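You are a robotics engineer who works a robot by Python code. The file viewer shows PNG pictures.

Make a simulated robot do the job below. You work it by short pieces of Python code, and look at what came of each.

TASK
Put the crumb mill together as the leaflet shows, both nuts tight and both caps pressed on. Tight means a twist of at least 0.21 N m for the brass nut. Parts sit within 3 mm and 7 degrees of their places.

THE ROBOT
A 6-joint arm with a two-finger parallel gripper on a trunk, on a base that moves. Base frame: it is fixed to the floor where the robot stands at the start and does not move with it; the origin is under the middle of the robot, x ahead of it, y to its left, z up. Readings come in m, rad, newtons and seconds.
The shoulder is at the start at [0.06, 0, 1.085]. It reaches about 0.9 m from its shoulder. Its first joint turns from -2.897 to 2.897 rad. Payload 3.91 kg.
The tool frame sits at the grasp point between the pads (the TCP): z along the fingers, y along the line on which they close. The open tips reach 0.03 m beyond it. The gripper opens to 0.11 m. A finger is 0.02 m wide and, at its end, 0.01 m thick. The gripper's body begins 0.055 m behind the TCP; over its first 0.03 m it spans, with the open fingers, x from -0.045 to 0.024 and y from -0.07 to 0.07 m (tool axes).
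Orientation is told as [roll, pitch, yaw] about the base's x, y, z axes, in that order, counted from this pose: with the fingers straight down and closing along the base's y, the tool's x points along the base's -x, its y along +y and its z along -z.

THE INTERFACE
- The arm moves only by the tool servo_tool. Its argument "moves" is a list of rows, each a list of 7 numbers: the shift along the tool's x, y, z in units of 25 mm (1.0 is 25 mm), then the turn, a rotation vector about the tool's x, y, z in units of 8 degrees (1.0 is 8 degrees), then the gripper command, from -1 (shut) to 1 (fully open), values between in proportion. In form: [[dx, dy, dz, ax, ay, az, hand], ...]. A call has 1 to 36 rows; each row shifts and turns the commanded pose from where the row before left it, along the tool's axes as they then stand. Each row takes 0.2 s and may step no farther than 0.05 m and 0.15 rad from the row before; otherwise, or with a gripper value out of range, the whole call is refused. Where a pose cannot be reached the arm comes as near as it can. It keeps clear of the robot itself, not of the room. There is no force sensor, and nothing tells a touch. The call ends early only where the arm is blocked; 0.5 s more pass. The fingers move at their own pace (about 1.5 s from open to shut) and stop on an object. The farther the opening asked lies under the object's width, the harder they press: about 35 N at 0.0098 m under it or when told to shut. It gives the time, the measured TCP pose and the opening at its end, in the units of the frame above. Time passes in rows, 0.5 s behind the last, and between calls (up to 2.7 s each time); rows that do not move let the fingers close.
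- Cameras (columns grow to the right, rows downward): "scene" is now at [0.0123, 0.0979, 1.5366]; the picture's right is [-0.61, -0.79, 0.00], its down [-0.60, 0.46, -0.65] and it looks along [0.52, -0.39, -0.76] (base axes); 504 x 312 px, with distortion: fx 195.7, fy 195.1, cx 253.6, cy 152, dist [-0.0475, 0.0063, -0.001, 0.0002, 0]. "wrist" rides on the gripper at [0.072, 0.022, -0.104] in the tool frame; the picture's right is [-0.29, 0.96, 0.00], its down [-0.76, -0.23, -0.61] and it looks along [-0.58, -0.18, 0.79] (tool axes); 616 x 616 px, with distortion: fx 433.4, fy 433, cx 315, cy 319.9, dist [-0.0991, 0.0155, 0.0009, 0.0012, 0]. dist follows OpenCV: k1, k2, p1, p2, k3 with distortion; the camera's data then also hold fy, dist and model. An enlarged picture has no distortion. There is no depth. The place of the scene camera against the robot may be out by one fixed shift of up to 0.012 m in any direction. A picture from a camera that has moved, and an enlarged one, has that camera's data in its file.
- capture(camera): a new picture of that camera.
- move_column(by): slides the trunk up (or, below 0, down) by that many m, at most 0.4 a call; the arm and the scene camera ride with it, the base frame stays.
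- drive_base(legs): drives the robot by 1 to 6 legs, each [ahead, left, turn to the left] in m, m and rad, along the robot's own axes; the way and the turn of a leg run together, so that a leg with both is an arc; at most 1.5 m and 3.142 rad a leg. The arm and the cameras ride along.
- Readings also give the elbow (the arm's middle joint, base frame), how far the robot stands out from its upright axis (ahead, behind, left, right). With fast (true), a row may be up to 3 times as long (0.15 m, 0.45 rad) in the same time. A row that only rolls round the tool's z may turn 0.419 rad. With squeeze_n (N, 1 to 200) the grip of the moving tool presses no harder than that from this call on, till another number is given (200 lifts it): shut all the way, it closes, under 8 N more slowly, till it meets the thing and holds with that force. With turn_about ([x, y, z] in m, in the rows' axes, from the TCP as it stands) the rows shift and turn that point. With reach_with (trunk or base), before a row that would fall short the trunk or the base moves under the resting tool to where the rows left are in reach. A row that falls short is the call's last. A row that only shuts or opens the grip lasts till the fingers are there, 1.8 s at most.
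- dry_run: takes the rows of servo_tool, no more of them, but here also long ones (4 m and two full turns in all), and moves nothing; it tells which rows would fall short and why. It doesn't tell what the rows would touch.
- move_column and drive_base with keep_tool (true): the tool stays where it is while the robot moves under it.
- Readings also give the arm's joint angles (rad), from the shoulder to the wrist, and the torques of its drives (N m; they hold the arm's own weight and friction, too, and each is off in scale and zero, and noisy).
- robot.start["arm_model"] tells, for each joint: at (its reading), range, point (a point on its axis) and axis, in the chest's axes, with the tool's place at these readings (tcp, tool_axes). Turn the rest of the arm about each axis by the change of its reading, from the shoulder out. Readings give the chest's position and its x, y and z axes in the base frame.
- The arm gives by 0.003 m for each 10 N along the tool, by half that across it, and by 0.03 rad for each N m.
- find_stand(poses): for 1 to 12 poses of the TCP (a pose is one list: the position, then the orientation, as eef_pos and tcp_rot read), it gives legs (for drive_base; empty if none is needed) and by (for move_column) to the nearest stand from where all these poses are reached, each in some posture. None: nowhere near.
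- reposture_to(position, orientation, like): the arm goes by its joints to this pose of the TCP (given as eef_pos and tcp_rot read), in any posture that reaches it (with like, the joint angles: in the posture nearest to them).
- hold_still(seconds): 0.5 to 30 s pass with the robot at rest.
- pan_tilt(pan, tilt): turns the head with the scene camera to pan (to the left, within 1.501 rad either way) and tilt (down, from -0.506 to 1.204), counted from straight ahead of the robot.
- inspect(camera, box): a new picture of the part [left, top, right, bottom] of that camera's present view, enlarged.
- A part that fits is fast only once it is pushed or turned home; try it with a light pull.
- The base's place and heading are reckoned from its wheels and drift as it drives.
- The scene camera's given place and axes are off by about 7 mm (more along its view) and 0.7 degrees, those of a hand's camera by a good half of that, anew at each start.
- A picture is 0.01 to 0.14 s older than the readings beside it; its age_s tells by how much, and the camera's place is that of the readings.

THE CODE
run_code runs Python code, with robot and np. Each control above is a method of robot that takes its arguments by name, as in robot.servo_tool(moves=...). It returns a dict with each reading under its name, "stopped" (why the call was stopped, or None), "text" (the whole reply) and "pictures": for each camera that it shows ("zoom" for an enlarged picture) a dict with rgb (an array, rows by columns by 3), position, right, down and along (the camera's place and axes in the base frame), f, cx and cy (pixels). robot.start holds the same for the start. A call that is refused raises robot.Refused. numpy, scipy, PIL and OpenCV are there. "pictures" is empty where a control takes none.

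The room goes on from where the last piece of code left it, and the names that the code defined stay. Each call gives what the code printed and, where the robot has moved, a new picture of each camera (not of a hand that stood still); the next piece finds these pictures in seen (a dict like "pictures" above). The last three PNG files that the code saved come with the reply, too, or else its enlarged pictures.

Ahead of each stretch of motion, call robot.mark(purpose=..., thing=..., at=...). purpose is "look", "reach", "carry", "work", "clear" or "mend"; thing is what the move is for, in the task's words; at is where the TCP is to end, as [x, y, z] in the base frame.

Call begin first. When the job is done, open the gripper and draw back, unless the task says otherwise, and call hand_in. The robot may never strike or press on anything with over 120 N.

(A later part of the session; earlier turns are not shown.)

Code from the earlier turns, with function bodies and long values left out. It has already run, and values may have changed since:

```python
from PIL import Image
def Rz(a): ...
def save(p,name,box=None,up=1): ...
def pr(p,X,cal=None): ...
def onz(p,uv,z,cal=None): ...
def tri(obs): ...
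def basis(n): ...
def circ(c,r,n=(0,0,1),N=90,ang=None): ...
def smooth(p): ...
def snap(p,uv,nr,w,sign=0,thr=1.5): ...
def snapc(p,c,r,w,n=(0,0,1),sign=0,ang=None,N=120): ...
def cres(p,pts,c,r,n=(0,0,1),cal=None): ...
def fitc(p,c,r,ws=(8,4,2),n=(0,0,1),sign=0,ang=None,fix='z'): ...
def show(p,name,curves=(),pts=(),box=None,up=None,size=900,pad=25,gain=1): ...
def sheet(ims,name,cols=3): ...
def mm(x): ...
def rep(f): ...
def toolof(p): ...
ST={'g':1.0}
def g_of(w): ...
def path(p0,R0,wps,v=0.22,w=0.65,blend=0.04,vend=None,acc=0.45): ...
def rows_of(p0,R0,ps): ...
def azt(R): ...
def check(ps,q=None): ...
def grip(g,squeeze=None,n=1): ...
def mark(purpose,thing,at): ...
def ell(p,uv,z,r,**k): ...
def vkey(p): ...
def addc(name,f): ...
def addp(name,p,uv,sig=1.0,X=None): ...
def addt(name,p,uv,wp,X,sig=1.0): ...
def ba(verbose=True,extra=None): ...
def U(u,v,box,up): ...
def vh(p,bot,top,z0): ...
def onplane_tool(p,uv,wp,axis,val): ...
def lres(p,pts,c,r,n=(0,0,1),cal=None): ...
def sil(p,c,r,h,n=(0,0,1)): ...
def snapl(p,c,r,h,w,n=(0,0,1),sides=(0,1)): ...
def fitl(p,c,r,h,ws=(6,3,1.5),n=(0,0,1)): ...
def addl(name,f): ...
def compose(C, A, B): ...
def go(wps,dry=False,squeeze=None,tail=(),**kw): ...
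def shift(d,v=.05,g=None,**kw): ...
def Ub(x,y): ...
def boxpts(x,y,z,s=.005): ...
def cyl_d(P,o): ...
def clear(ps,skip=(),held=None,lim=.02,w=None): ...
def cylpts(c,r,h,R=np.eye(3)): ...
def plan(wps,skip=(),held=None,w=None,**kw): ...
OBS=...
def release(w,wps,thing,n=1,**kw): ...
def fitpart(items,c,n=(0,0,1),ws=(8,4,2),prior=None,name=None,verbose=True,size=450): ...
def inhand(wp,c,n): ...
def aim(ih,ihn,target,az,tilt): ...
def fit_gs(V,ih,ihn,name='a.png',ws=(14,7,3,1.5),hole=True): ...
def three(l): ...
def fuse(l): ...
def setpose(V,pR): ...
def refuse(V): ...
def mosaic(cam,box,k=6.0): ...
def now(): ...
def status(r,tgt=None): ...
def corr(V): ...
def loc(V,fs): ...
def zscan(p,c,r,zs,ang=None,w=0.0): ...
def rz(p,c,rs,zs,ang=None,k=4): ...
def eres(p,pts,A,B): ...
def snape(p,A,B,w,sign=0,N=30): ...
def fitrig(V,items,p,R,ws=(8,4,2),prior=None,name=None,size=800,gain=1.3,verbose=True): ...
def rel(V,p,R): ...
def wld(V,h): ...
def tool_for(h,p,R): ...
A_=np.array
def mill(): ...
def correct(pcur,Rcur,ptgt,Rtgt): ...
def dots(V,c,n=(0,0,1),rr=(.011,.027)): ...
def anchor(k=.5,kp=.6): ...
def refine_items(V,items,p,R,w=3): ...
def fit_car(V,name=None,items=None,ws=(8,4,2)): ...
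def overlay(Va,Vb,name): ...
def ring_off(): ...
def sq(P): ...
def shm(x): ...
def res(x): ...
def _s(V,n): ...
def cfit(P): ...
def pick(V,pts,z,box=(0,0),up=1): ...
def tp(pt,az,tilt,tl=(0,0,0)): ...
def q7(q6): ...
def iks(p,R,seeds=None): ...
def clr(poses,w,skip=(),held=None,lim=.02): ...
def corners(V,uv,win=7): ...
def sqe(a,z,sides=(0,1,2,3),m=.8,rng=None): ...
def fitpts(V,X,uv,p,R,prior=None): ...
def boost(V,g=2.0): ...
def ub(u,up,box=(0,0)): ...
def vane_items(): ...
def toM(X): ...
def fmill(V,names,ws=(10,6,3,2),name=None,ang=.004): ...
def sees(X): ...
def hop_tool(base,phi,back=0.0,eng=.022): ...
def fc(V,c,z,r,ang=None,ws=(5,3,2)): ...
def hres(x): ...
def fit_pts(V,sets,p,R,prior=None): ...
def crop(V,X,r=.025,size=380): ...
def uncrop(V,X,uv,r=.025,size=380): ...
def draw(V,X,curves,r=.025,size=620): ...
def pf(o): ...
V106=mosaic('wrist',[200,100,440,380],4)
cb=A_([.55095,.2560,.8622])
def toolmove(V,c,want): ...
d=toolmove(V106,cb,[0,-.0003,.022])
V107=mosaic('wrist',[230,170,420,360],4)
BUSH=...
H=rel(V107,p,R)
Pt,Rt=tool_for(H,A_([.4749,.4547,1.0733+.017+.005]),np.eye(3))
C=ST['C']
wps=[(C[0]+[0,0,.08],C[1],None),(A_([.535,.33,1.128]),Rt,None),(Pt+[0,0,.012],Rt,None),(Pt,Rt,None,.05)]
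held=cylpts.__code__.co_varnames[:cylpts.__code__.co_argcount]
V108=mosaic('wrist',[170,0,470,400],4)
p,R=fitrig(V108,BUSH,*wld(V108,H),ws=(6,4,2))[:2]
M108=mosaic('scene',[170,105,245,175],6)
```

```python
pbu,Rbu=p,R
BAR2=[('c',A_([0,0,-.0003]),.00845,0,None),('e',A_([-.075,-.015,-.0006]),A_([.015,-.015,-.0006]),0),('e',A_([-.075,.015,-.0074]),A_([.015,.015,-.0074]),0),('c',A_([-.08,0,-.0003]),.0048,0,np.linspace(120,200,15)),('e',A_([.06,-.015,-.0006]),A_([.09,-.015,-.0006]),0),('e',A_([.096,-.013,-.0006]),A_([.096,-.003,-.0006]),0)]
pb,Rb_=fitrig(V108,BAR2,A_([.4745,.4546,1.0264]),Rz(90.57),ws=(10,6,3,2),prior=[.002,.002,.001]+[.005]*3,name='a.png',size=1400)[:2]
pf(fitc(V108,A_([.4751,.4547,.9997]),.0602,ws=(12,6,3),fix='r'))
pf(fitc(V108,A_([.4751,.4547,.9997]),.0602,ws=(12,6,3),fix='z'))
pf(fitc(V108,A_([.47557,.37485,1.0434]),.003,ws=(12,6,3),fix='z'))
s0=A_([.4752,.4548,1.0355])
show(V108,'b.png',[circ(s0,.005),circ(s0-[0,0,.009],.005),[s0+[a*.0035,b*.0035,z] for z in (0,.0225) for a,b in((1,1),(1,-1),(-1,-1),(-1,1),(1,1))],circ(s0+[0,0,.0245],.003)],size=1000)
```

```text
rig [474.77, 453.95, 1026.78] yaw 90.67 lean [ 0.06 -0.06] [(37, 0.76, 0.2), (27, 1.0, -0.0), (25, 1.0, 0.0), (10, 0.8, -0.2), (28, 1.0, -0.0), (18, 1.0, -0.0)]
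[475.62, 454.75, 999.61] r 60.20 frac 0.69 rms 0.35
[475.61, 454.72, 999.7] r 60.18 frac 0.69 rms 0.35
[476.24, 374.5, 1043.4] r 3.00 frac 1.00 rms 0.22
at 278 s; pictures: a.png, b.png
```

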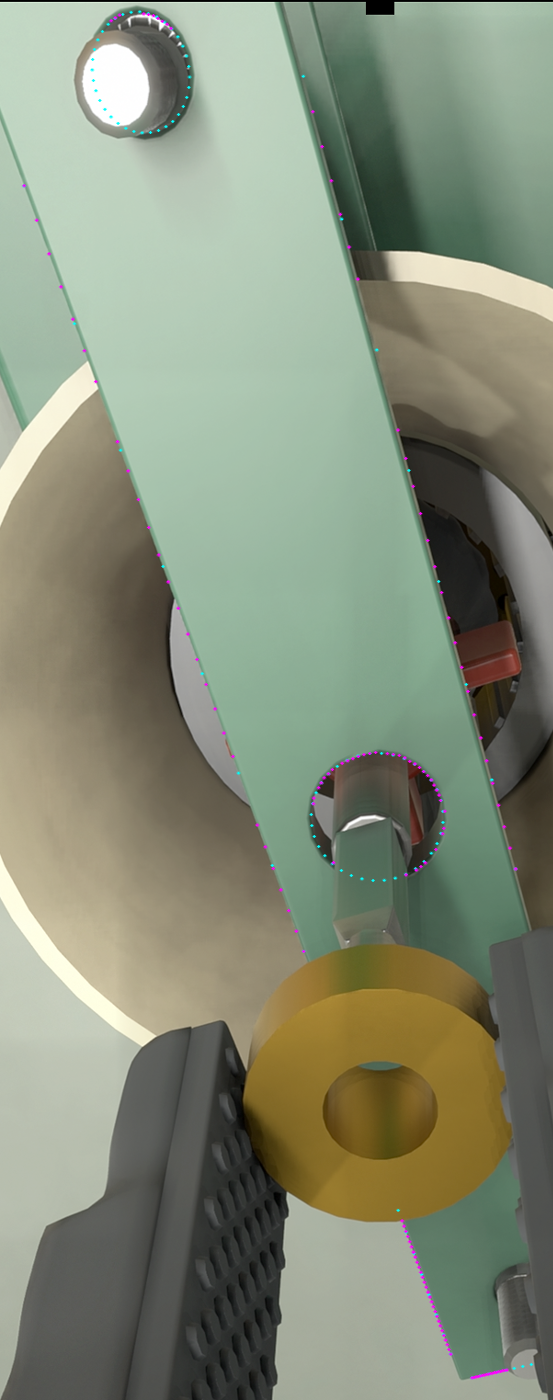

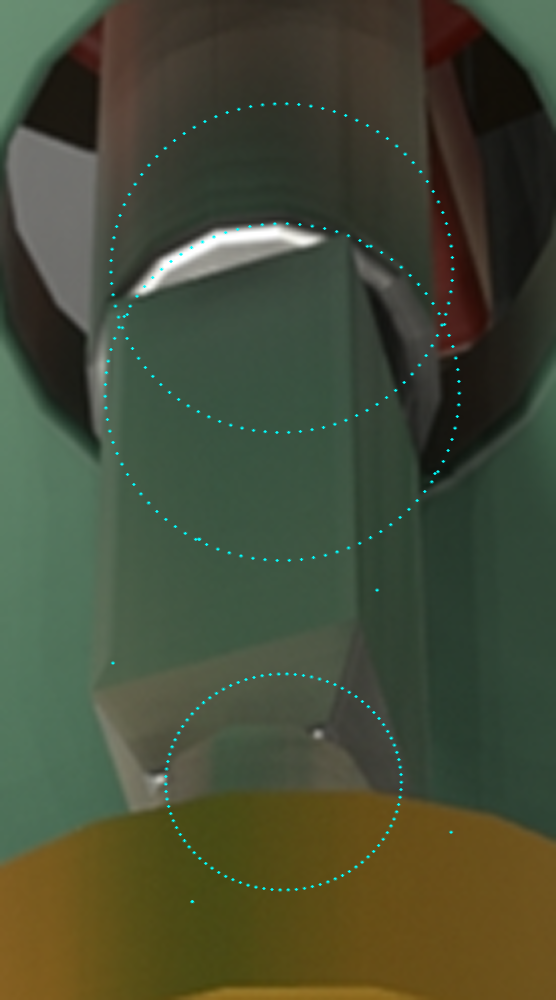

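```python
C=ST['C']
def at(x,y,zb): return C[0]+A_([x,y,zb+.017])-pbu
go([(at(.4756,.4547,1.070),C[1],None,.03),(at(.4756,.4547,1.052),C[1],None,.025),(at(.4754,.4545,1.038),C[1],None,.035),(at(.4751,.4542,1.029),C[1],None,.02)],blend=.002)
V109=mosaic('wrist',[170,0,470,400],4); save(V109,'a.png')
p,R=fitrig(V109,BUSH,*wld(V109,H),ws=(6,4,2))[:2]; print('rel',mm(rel(V109,p,R)[0]))
M109=mosaic('scene',[170,105,245,175],6); save(M109,'b.png',up=3)
```

```text
t=280.4 stop=None tcp=[474.41, 454.8, 1071.78] az/tilt/roll=[270.5, -0.13, -0.34] open=25.6 meas-cmd=[-0.3, 0.85, 3.9] [0.07, -0.28, -0.05]
   q [-0.833, 0.946, 0.67, -0.002, 1.518, -0.747] tau [0.67, -16.47, -5.99, 0.13, 0.09, -0.03] chest z 1.0849
rig [474.7, 454.23, 1052.1] yaw -0.05 lean [-0.48 -0.62] [(58, 0.93, 0.1), (61, 0.87, -0.2), (29, 0.93, -0.0)]
rel [0.62, -0.18, 19.69]
at 280 s; pictures: scene, wrist, a.png, b.png
```

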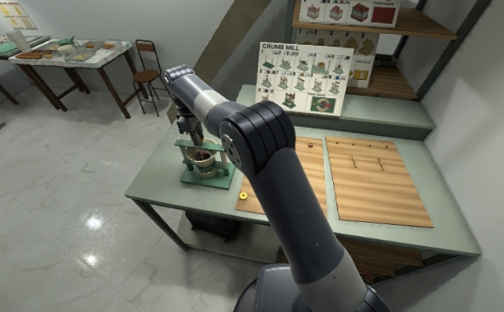

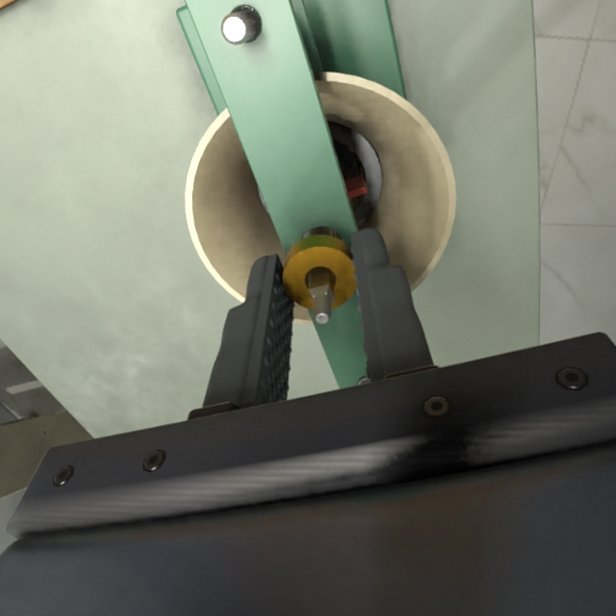

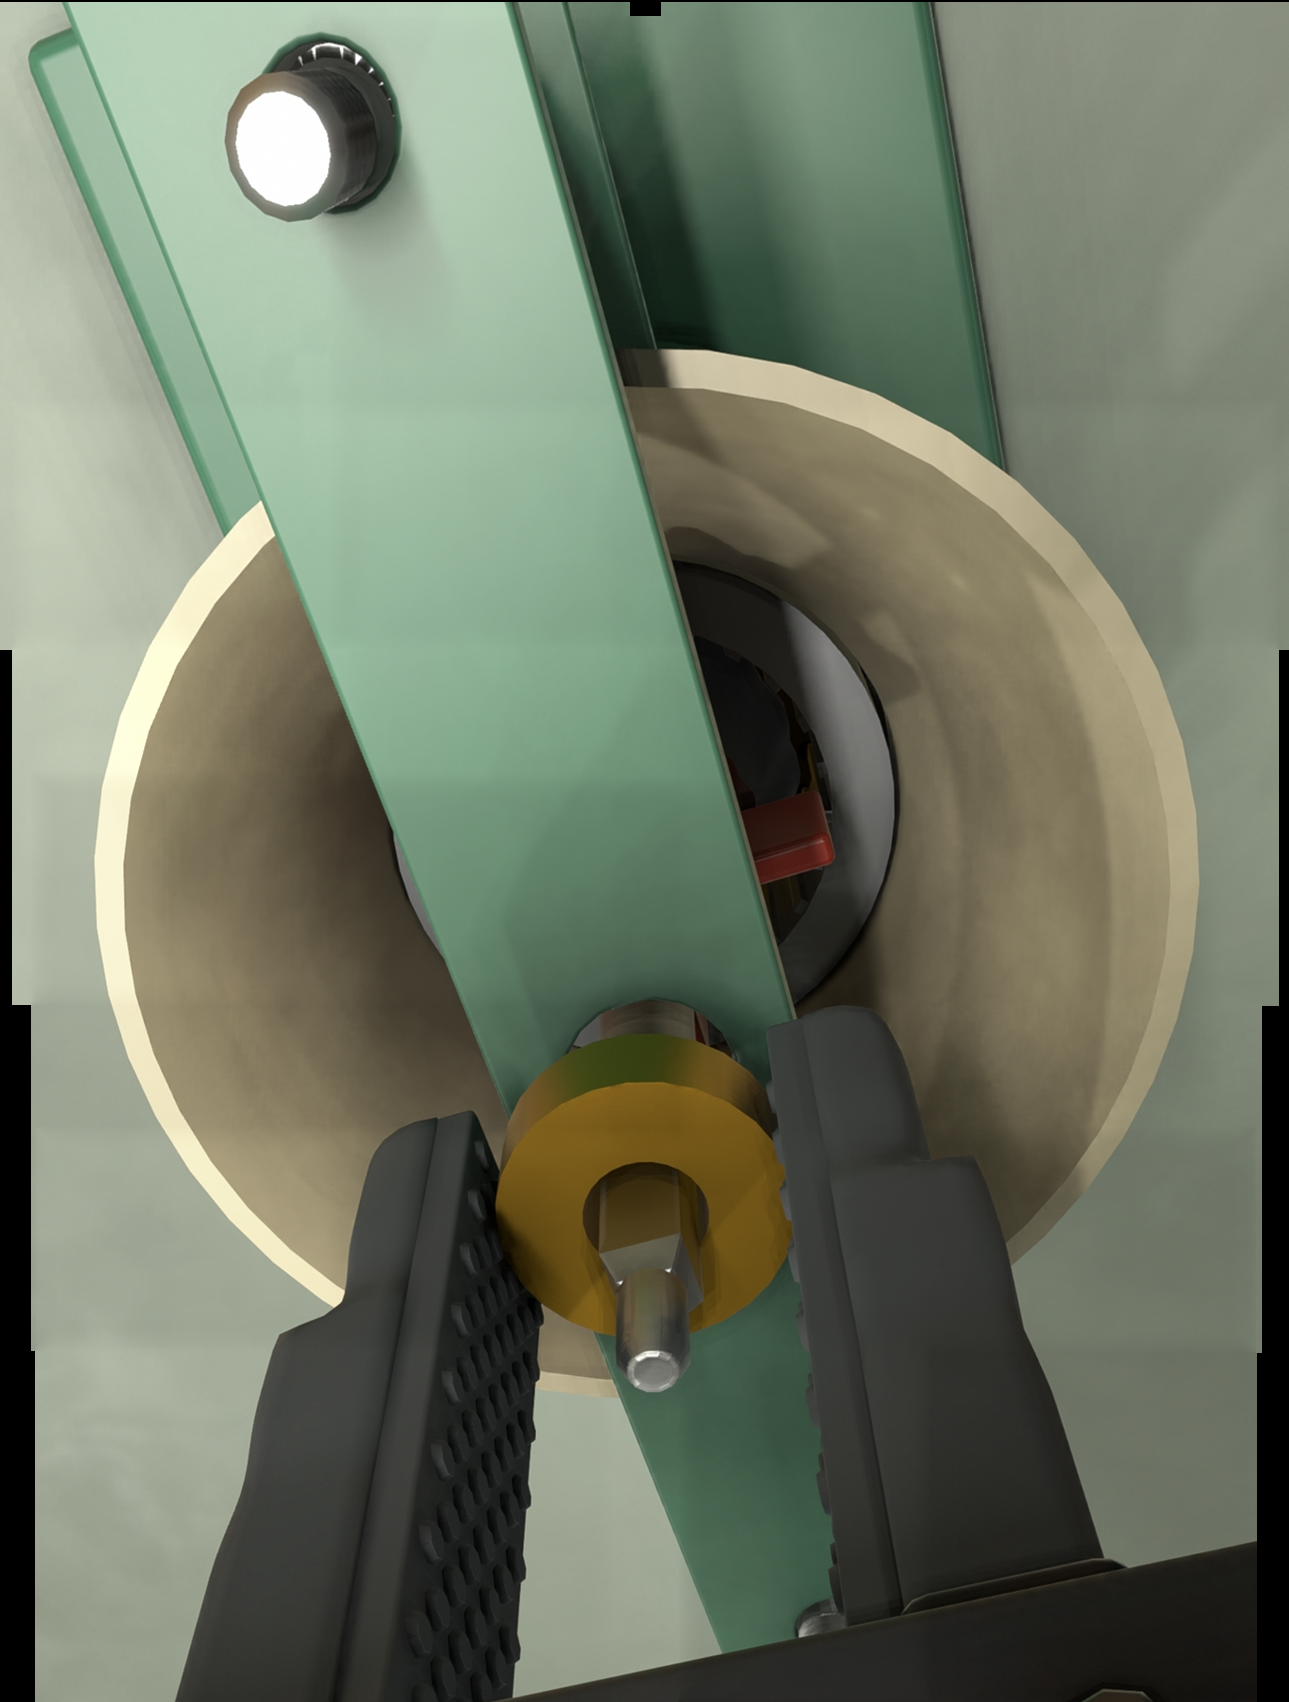

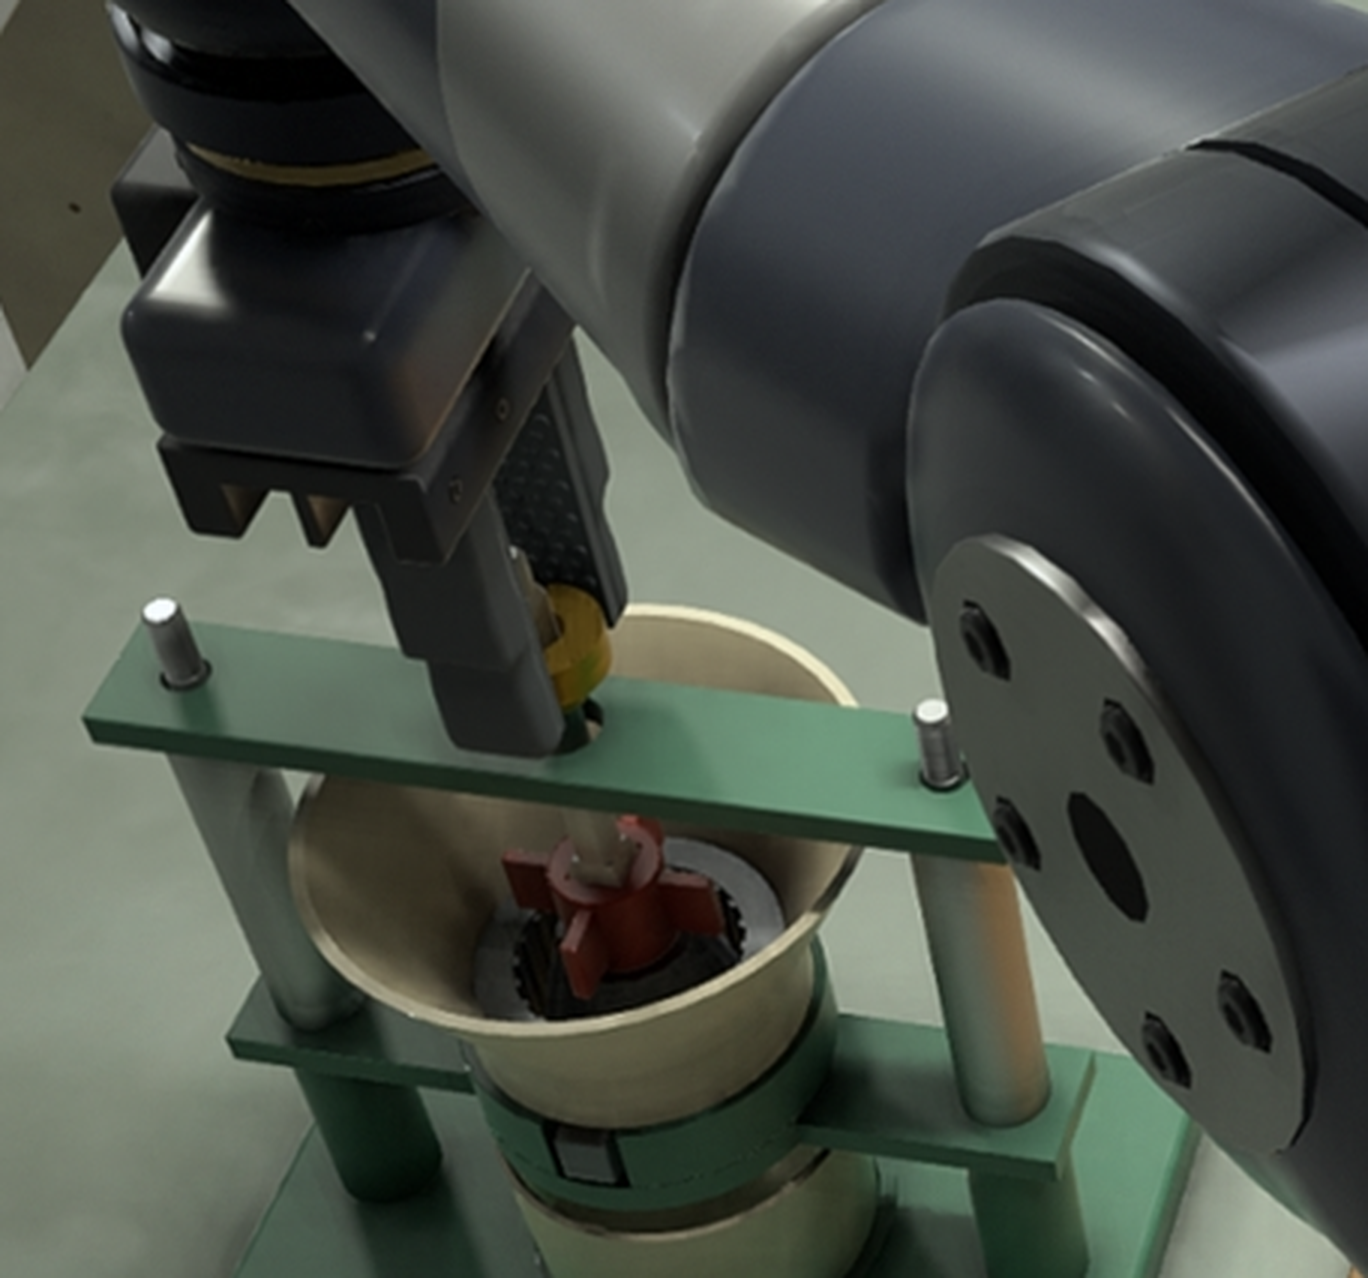

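```python
pbu,Rbu=p,R
pb,Rb_=fitrig(V109,[('c',A_([0,0,-.0003]),.00845,0,np.linspace(150,230,15))]+BAR2[1:3]+[BAR2[4]],A_([.4747,.4542,1.0266]),Rz(90.65),ws=(10,6,3,2),prior=[.002,.002,.001]+[.005]*3)[:2]
pf(fitc(V109,A_([.4751,.4547,.9997]),.0602,ws=(12,6,3),fix='r'))
pf(fitc(V109,A_([.47557,.37485,1.0434]),.003,ws=(12,6,3),fix='z'))
box=(560,980,740,1420); save(V109,'a.png',box,4)
s0=A_([.4748,.4546,1.0355])
def ln(A,B,n=30): return np.linspace(A,B,n)
show(V109,'b.png',[circ(pbu,.00547),circ(pbu-[0,0,.017],.00547),circ(s0-[0,0,.009],.005),circ(s0+[0,0,.0378],.002)]+[ln(s0+[a*.0035,b*.0035,0.],s0+[a*.0035,b*.0035,.0225]) for a,b in((1,1),(1,-1),(-1,-1),(-1,1))],size=1300)
```

```text
rig [474.39, 454.95, 1026.17] yaw 90.67 lean [-0.   -0.05] [(13, 0.85, 0.1), (21, 1.0, -0.1), (26, 0.96, 0.0), (22, 0.95, 0.0)]
[475.26, 455.82, 999.2] r 60.20 frac 0.68 rms 0.40
[475.68, 375.13, 1043.4] r 3.48 frac 0.29 rms 0.45
at 280 s; pictures: a.png, b.png
```

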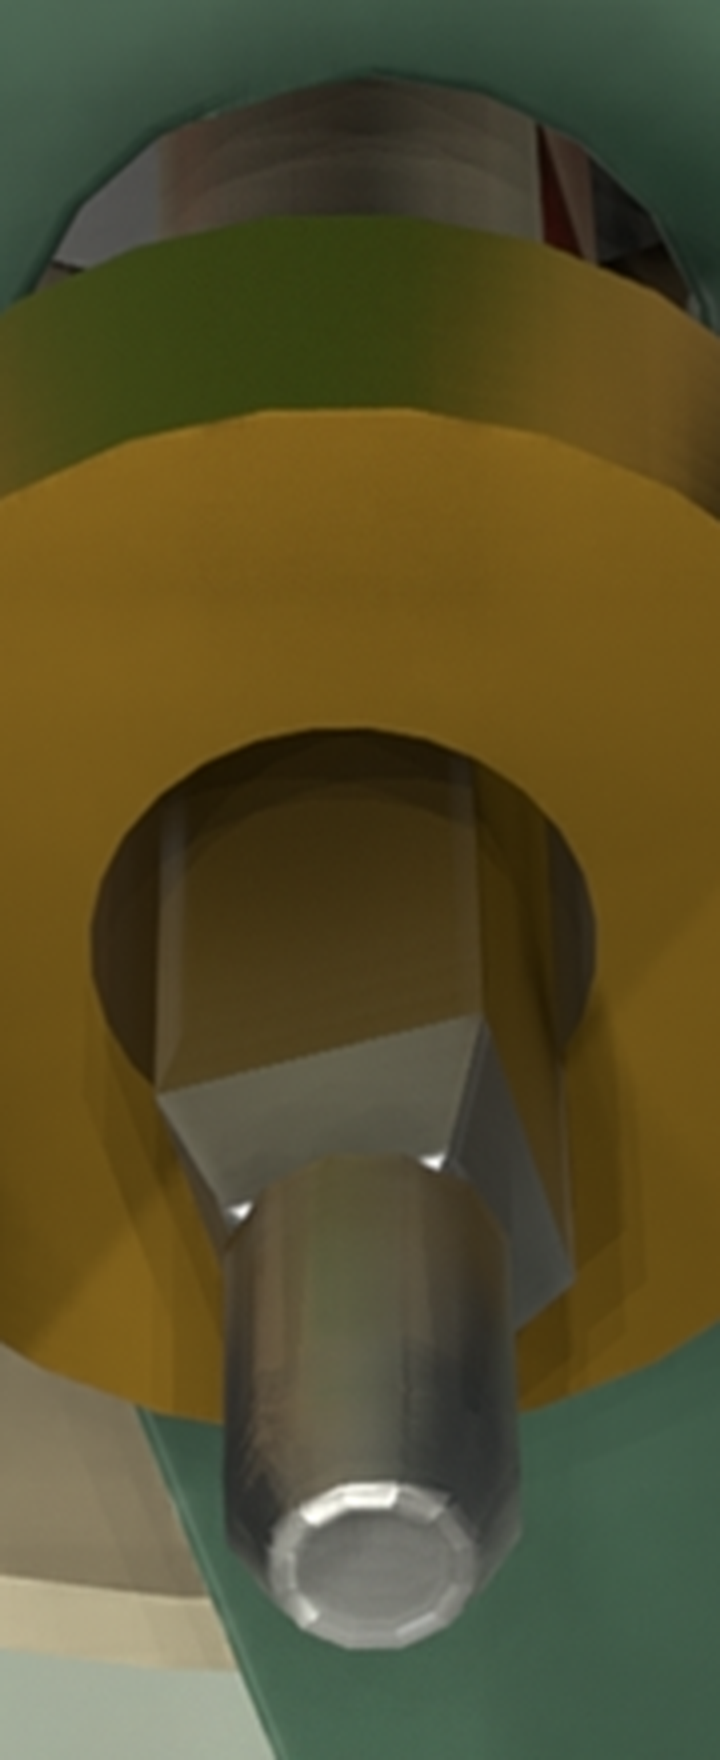

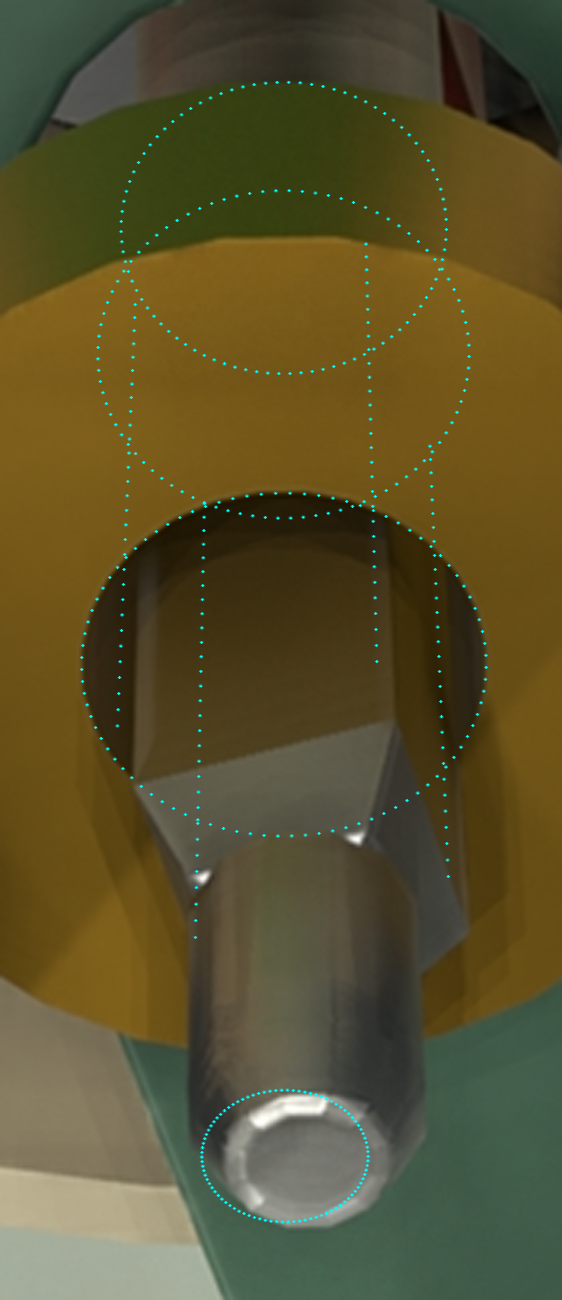

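```python
ubx=lambda u:A_(box[:2])+(A_(u)+.5)/4-.5
for z in (1.0725,1.073,1.0735,1.074): print('tip',mm(onz(V109,ubx((373,1566)),z)))
for z in (1.058,1.059,1.060,1.061):
    P=[onz(V109,ubx(u),z) for u in ((160,1096),(484,1017),(576,1278))]; print(mm((P[0]+P[2])/2),np.linalg.norm(P[0]-P[1])*1000,np.linalg.norm(P[2]-P[1])*1000)
for r_ in (.01293,):
    pf(fitc(V109,pbu,r_,ws=(4,2),fix='r')); pf(fitc(V109,pbu,.00547,ws=(4,2),fix='r'))
print(mm(pbu),Rbu[:2,2])
overlay(V108,V109,'a.png'); save(np.array(Image.open('a.png')),'a.png',(440,980,860,1400),3)
save(V108,'b.png',(560,800,740,1060),5)
```

```text
tip [474.48, 455.49, 1072.5]
tip [474.37, 455.12, 1073.0]
tip [474.27, 454.75, 1073.5]
tip [474.17, 454.38, 1074.0]
[474.78, 456.51, 1058.0] 7.02787872104806 6.922143297544066
[474.59, 455.85, 1059.0] 6.9698127996748 6.864950986122168
[474.41, 455.19, 1060.0] 6.911746878301486 6.8077586747002705
[474.22, 454.53, 1061.0] 6.853680956928282 6.750566363278316
[474.6, 453.82, 1052.72] r 12.93 frac 0.75 rms 0.47
[474.72, 454.31, 1051.94] r 5.47 frac 0.78 rms 0.25
[474.7, 454.23, 1052.1] [-0.00840333 -0.01090123]
at 280 s; pictures: a.png, b.png
```

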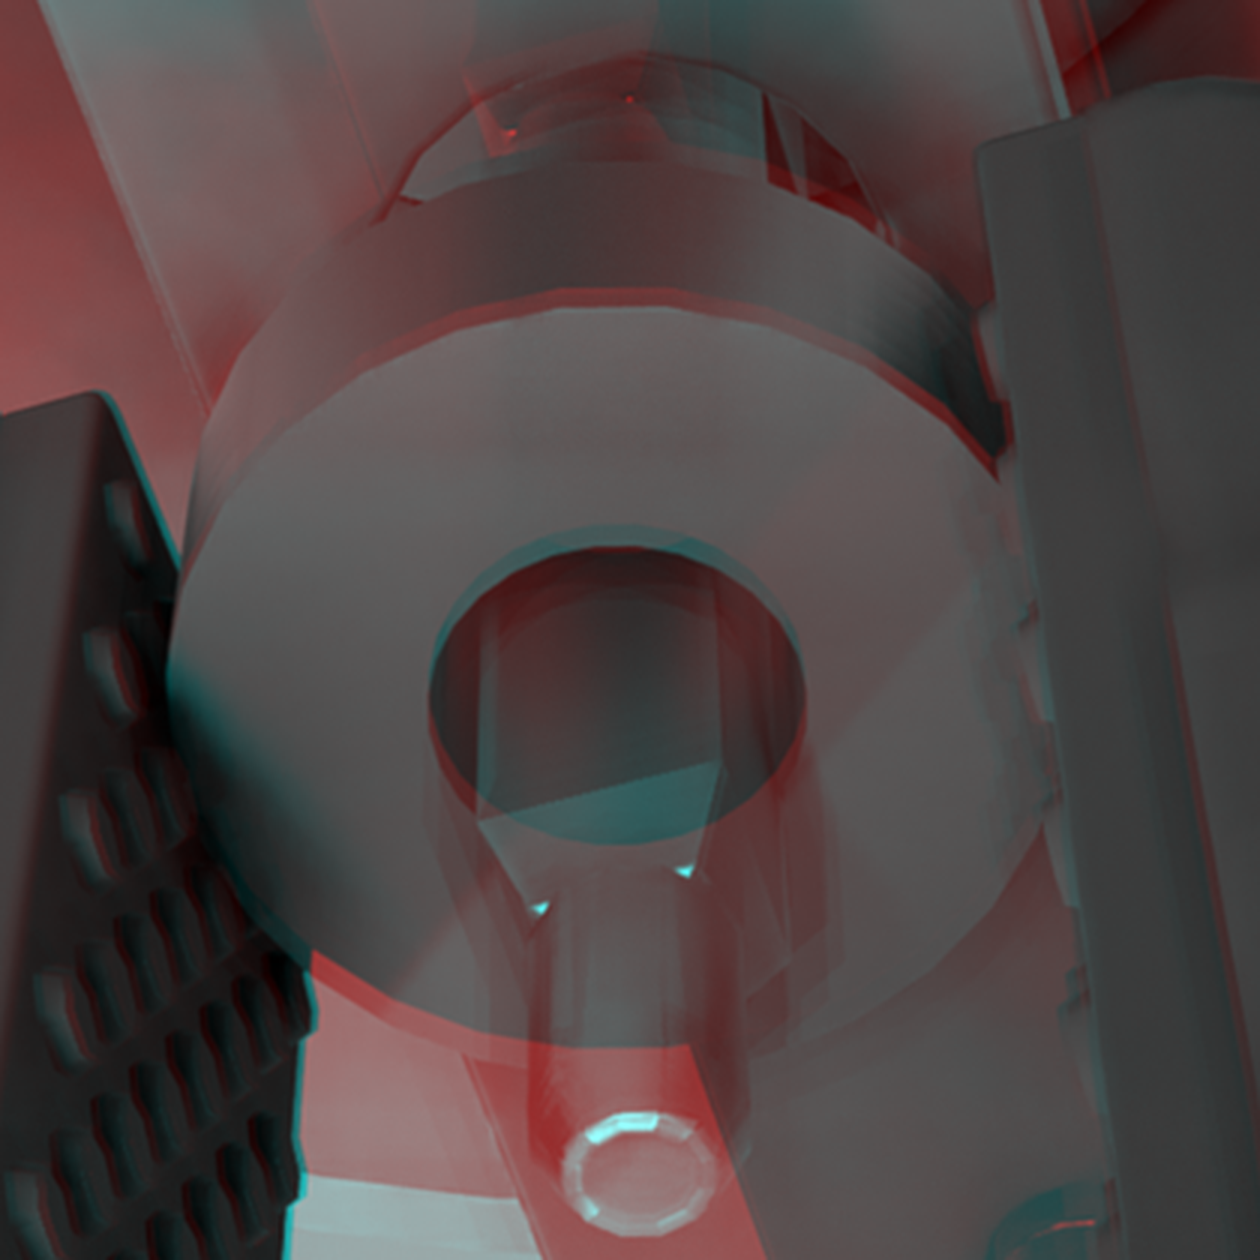

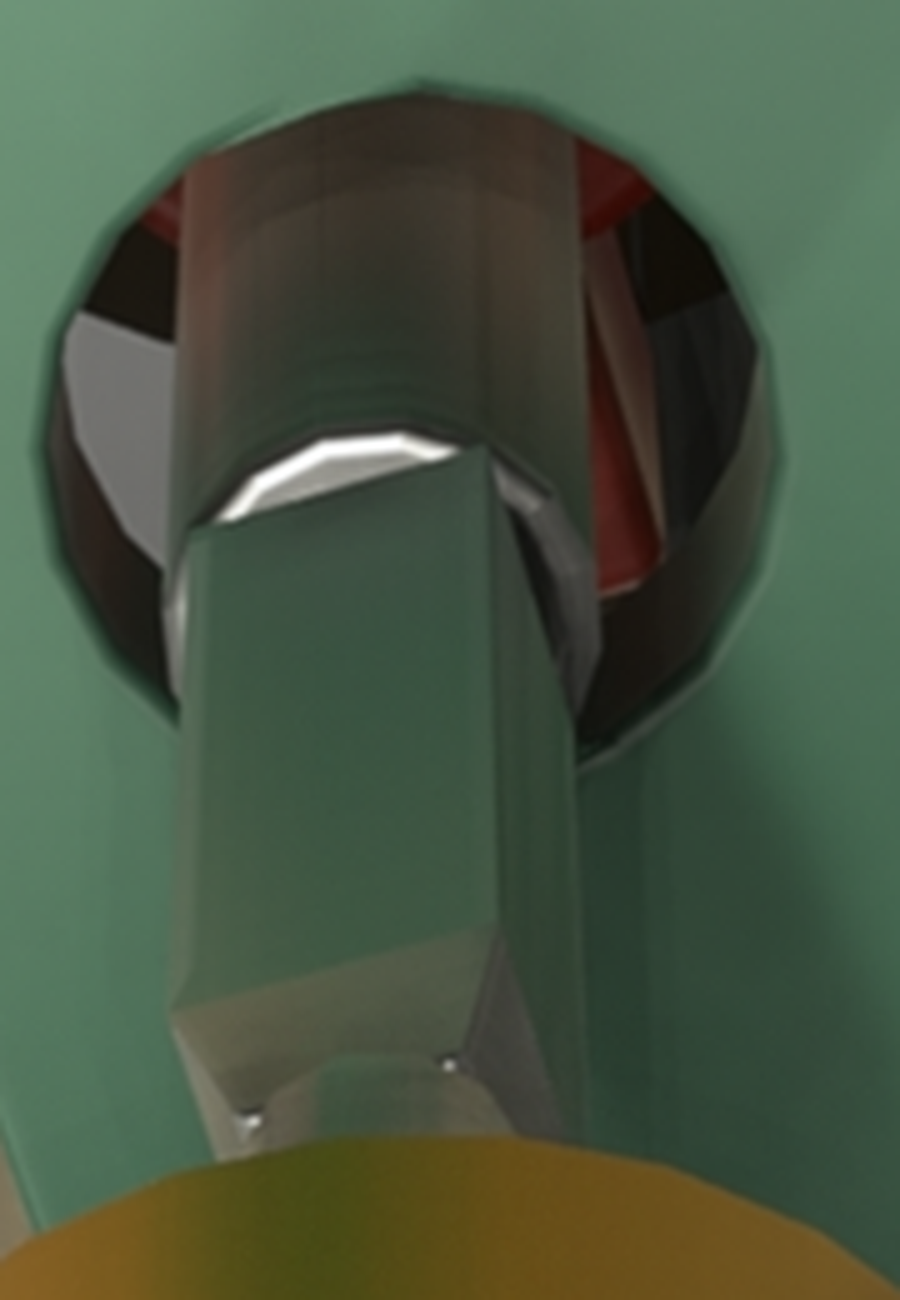

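```python
mark('mend','brass bushing',A_([.4748,.455,1.073]))
C=ST['C']; go([(C[0]+[0,.0002,.0045],C[1],None,.02),(C[0]+[.0001,.0008,.0058],C[1],None,.01)],blend=.0005)
V110=mosaic('wrist',[170,0,470,400],4)
pbu,Rbu=fitrig(V110,BUSH,*wld(V110,rel(V109,pbu,Rbu)),ws=(6,4,2))[:2]; print('rel',mm(rel(V110,pbu,Rbu)[0]))
pb,Rb_=fitrig(V110,[('c',A_([0,0,-.0003]),.00845,0,np.linspace(150,230,15))]+BAR2[1:3]+[BAR2[4]],A_([.4747,.4542,1.0266]),Rz(90.65),ws=(10,6,3,2),prior=[.002,.002,.001]+[.005]*3)[:2]
pf(fitc(V110,A_([.4751,.4547,.9997]),.0602,ws=(12,6,3),fix='r'))
save(V110,'a.png',box,4)
```

```text
t=281.3 stop=None tcp=[474.78, 455.65, 1072.11] az/tilt/roll=[270.59, -0.01, -0.1] open=25.3 meas-cmd=[-0.03, 0.91, -1.58] [-0.05, -0.05, 0.04]
   q [-0.833, 0.953, 0.654, 0.0, 1.532, -0.749] tau [0.84, -22.18, -10.6, -0.04, 0.13, 0.0] chest z 1.0842
rig [474.99, 455.02, 1053.11] yaw 0.04 lean [-0.26 -0.67] [(58, 0.88, 0.1), (54, 0.94, -0.2), (30, 0.97, 0.0)]
rel [0.64, -0.17, 19.0]
rig [474.34, 455.17, 1025.32] yaw 91.00 lean [-0.07 -0.04] [(12, 0.75, -0.1), (5, 0.8, 0.2), (22, 0.59, -0.2), (23, 0.96, -0.0)]
[474.58, 455.42, 999.38] r 60.20 frac 0.70 rms 0.36
at 281 s; pictures: scene, wrist, a.png
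```

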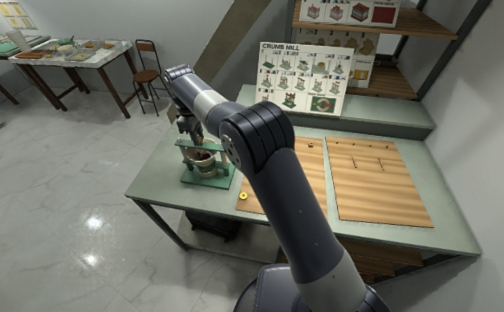

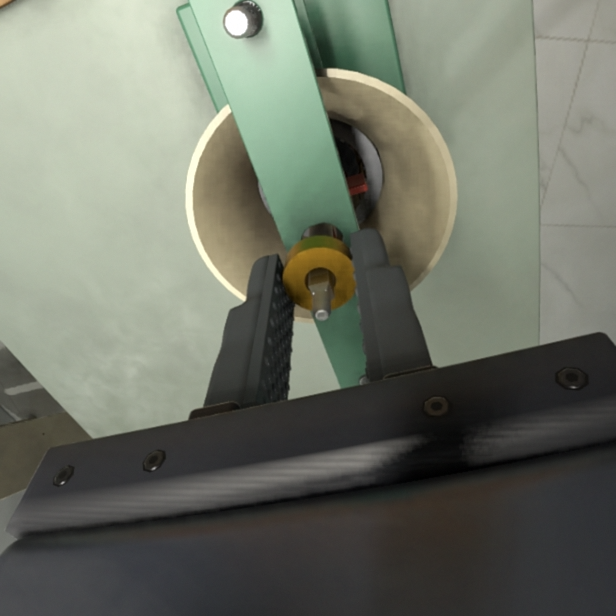

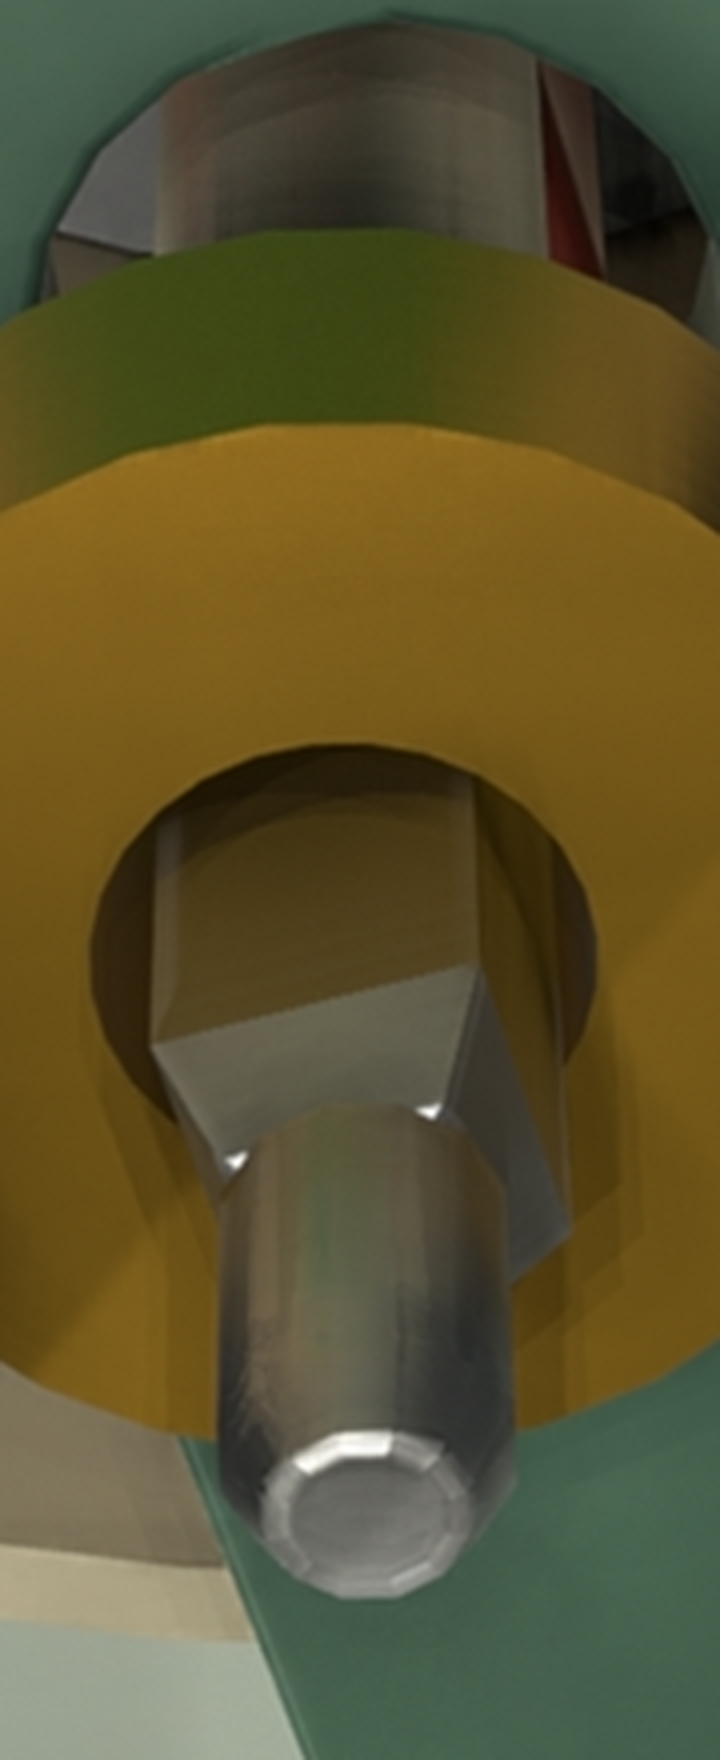

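```python
for z in (1.073,): print('tip',mm(onz(V110,ubx((367,1515)),z)))
for z in (1.0598,):
    P=[onz(V110,ubx(u),z) for u in ((153,1046),(480,967),(571,1230))]; print(mm((P[0]+P[2])/2))
print('bore top',mm(pbu),'bottom',mm(pbu-Rbu[:,2]*.017))
pb,Rb_=fitrig(V110,[('c',A_([0,0,-.0003]),.00845,0,np.linspace(140,250,25))]+BAR2[1:3]+[BAR2[4]],A_([.4738,.4546,1.0262]),Rz(90.65),ws=(8,4,3,2),prior=[.002,.002,.001]+[.005]*3,name='a.png')[:2]
pf(fitc(V110,A_([.4751,.3751,1.0434]),.003,ws=(12,6,3),fix='z'))
```

```text
tip [474.58, 454.99, 1073.0]
[474.6, 455.15, 1059.8]
bore top [474.99, 455.02, 1053.11] bottom [475.07, 455.22, 1036.11]
rig [473.77, 454.53, 1026.32] yaw 90.71 lean [-0.01 -0.02] [(19, 0.79, -0.1), (24, 1.0, -0.1), (24, 1.0, 0.0), (22, 1.0, 0.0)]
[475.28, 375.16, 1043.4] r 2.99 frac 1.00 rms 0.30
at 281 s; pictures: a.png
```

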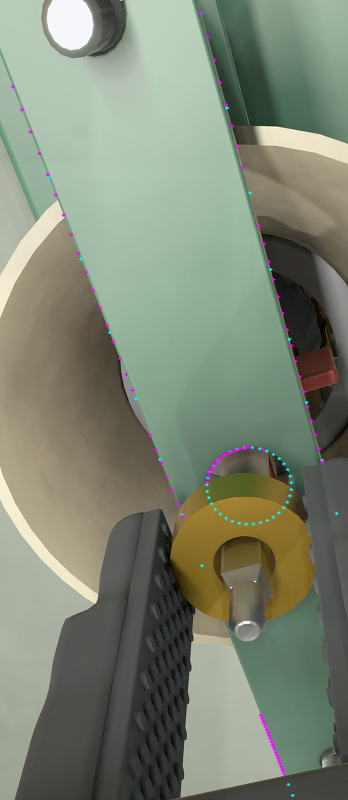

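```python
mark('carry','brass bushing',A_([.4745,.455,1.057]))
C=ST['C']; pb0=pbu-Rbu[:,2]*.017
def at(x,y,zb): return C[0]+A_([x,y,zb])-pb0
go([(at(.4746,.4552,1.036),C[1],None,.005),(at(.4746,.4552,1.0315),C[1],None,.012),(at(.4740,.4547,1.0285),C[1],None,.01),(at(.4740,.4547,1.0235),C[1],None,.012)],blend=.0003)
V111=mosaic('wrist',[170,0,470,400],4)
pbu,Rbu=fitrig(V111,BUSH,*wld(V111,rel(V110,pbu,Rbu)),ws=(6,4,2))[:2]; print('rel',mm(rel(V111,pbu,Rbu)[0]))
M111=mosaic('scene',[170,105,245,175],6); save(M111,'b.png',up=3)
```

```text
t=283.1 stop=None tcp=[473.49, 455.46, 1059.86] az/tilt/roll=[270.55, 0.02, -0.13] open=25.3 meas-cmd=[-0.26, 1.24, -1.22] [-0.07, -0.08, -0.01]
   q [-0.834, 0.956, 0.686, -0.002, 1.497, -0.747] tau [1.01, -22.2, -9.69, 0.03, -0.06, -0.02] chest z 1.0842
rig [474.37, 456.05, 1038.46] yaw -0.14 lean [-2.21 -7.04] [(27, 0.74, -0.1), (13, 0.54, 0.1), (14, 0.64, 0.2)]
rel [-0.58, -0.84, 21.4]
at 283 s; pictures: scene, wrist, b.png
```

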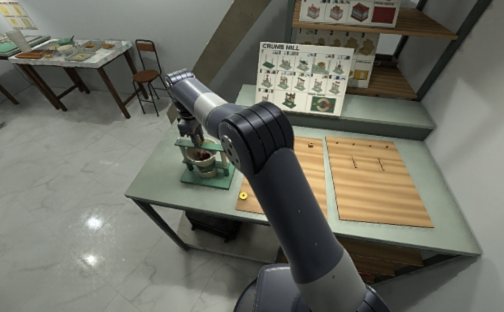

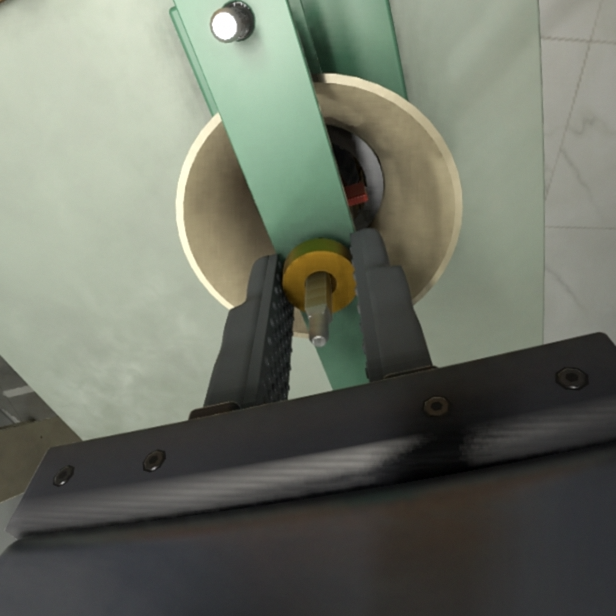

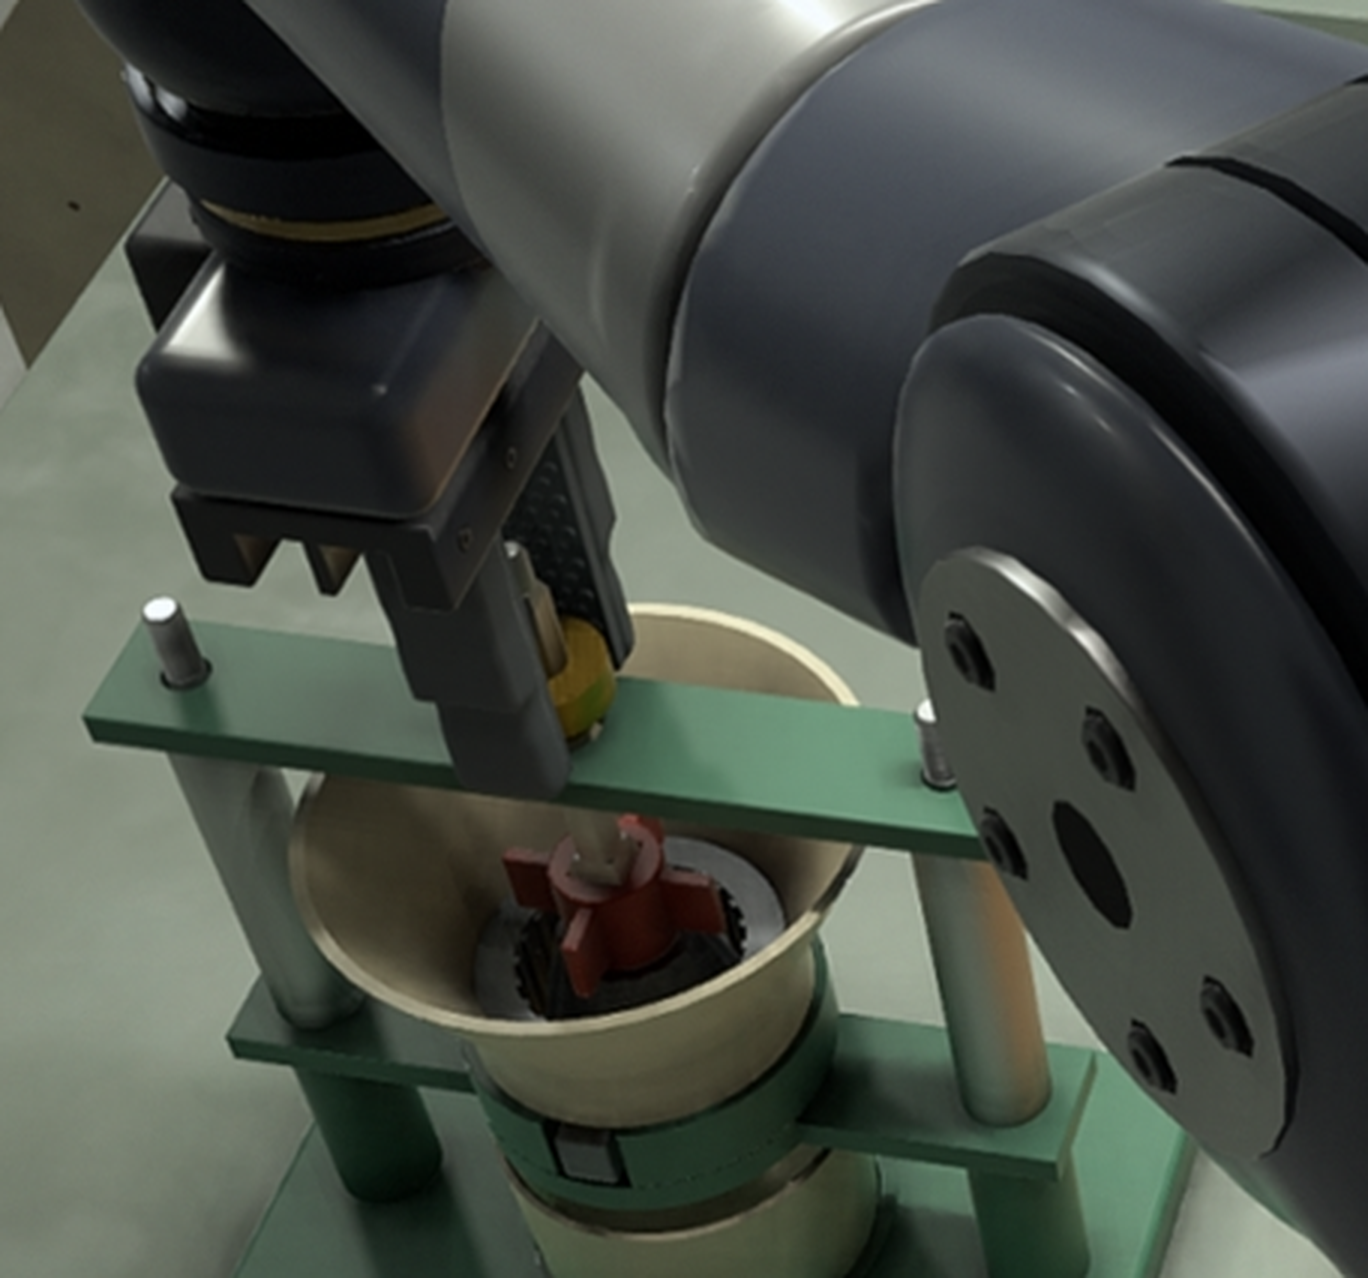

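```python
overlay(V110,V111,'a.png'); save(np.array(Image.open('a.png')),'a.png',(440,980,860,1400),3)
save(V111,'c.png',(440,980,860,1540),2.5)
show(M111,'b.png',[circ(A_([.4745,.4546,1.0264]),.00845),circ(A_([.4745,.4546,1.0405]),.013),circ(A_([.4745,.4546,1.0315]),.013)],size=900)
```

```text
at 283 s; pictures: a.png, c.png, b.png
```

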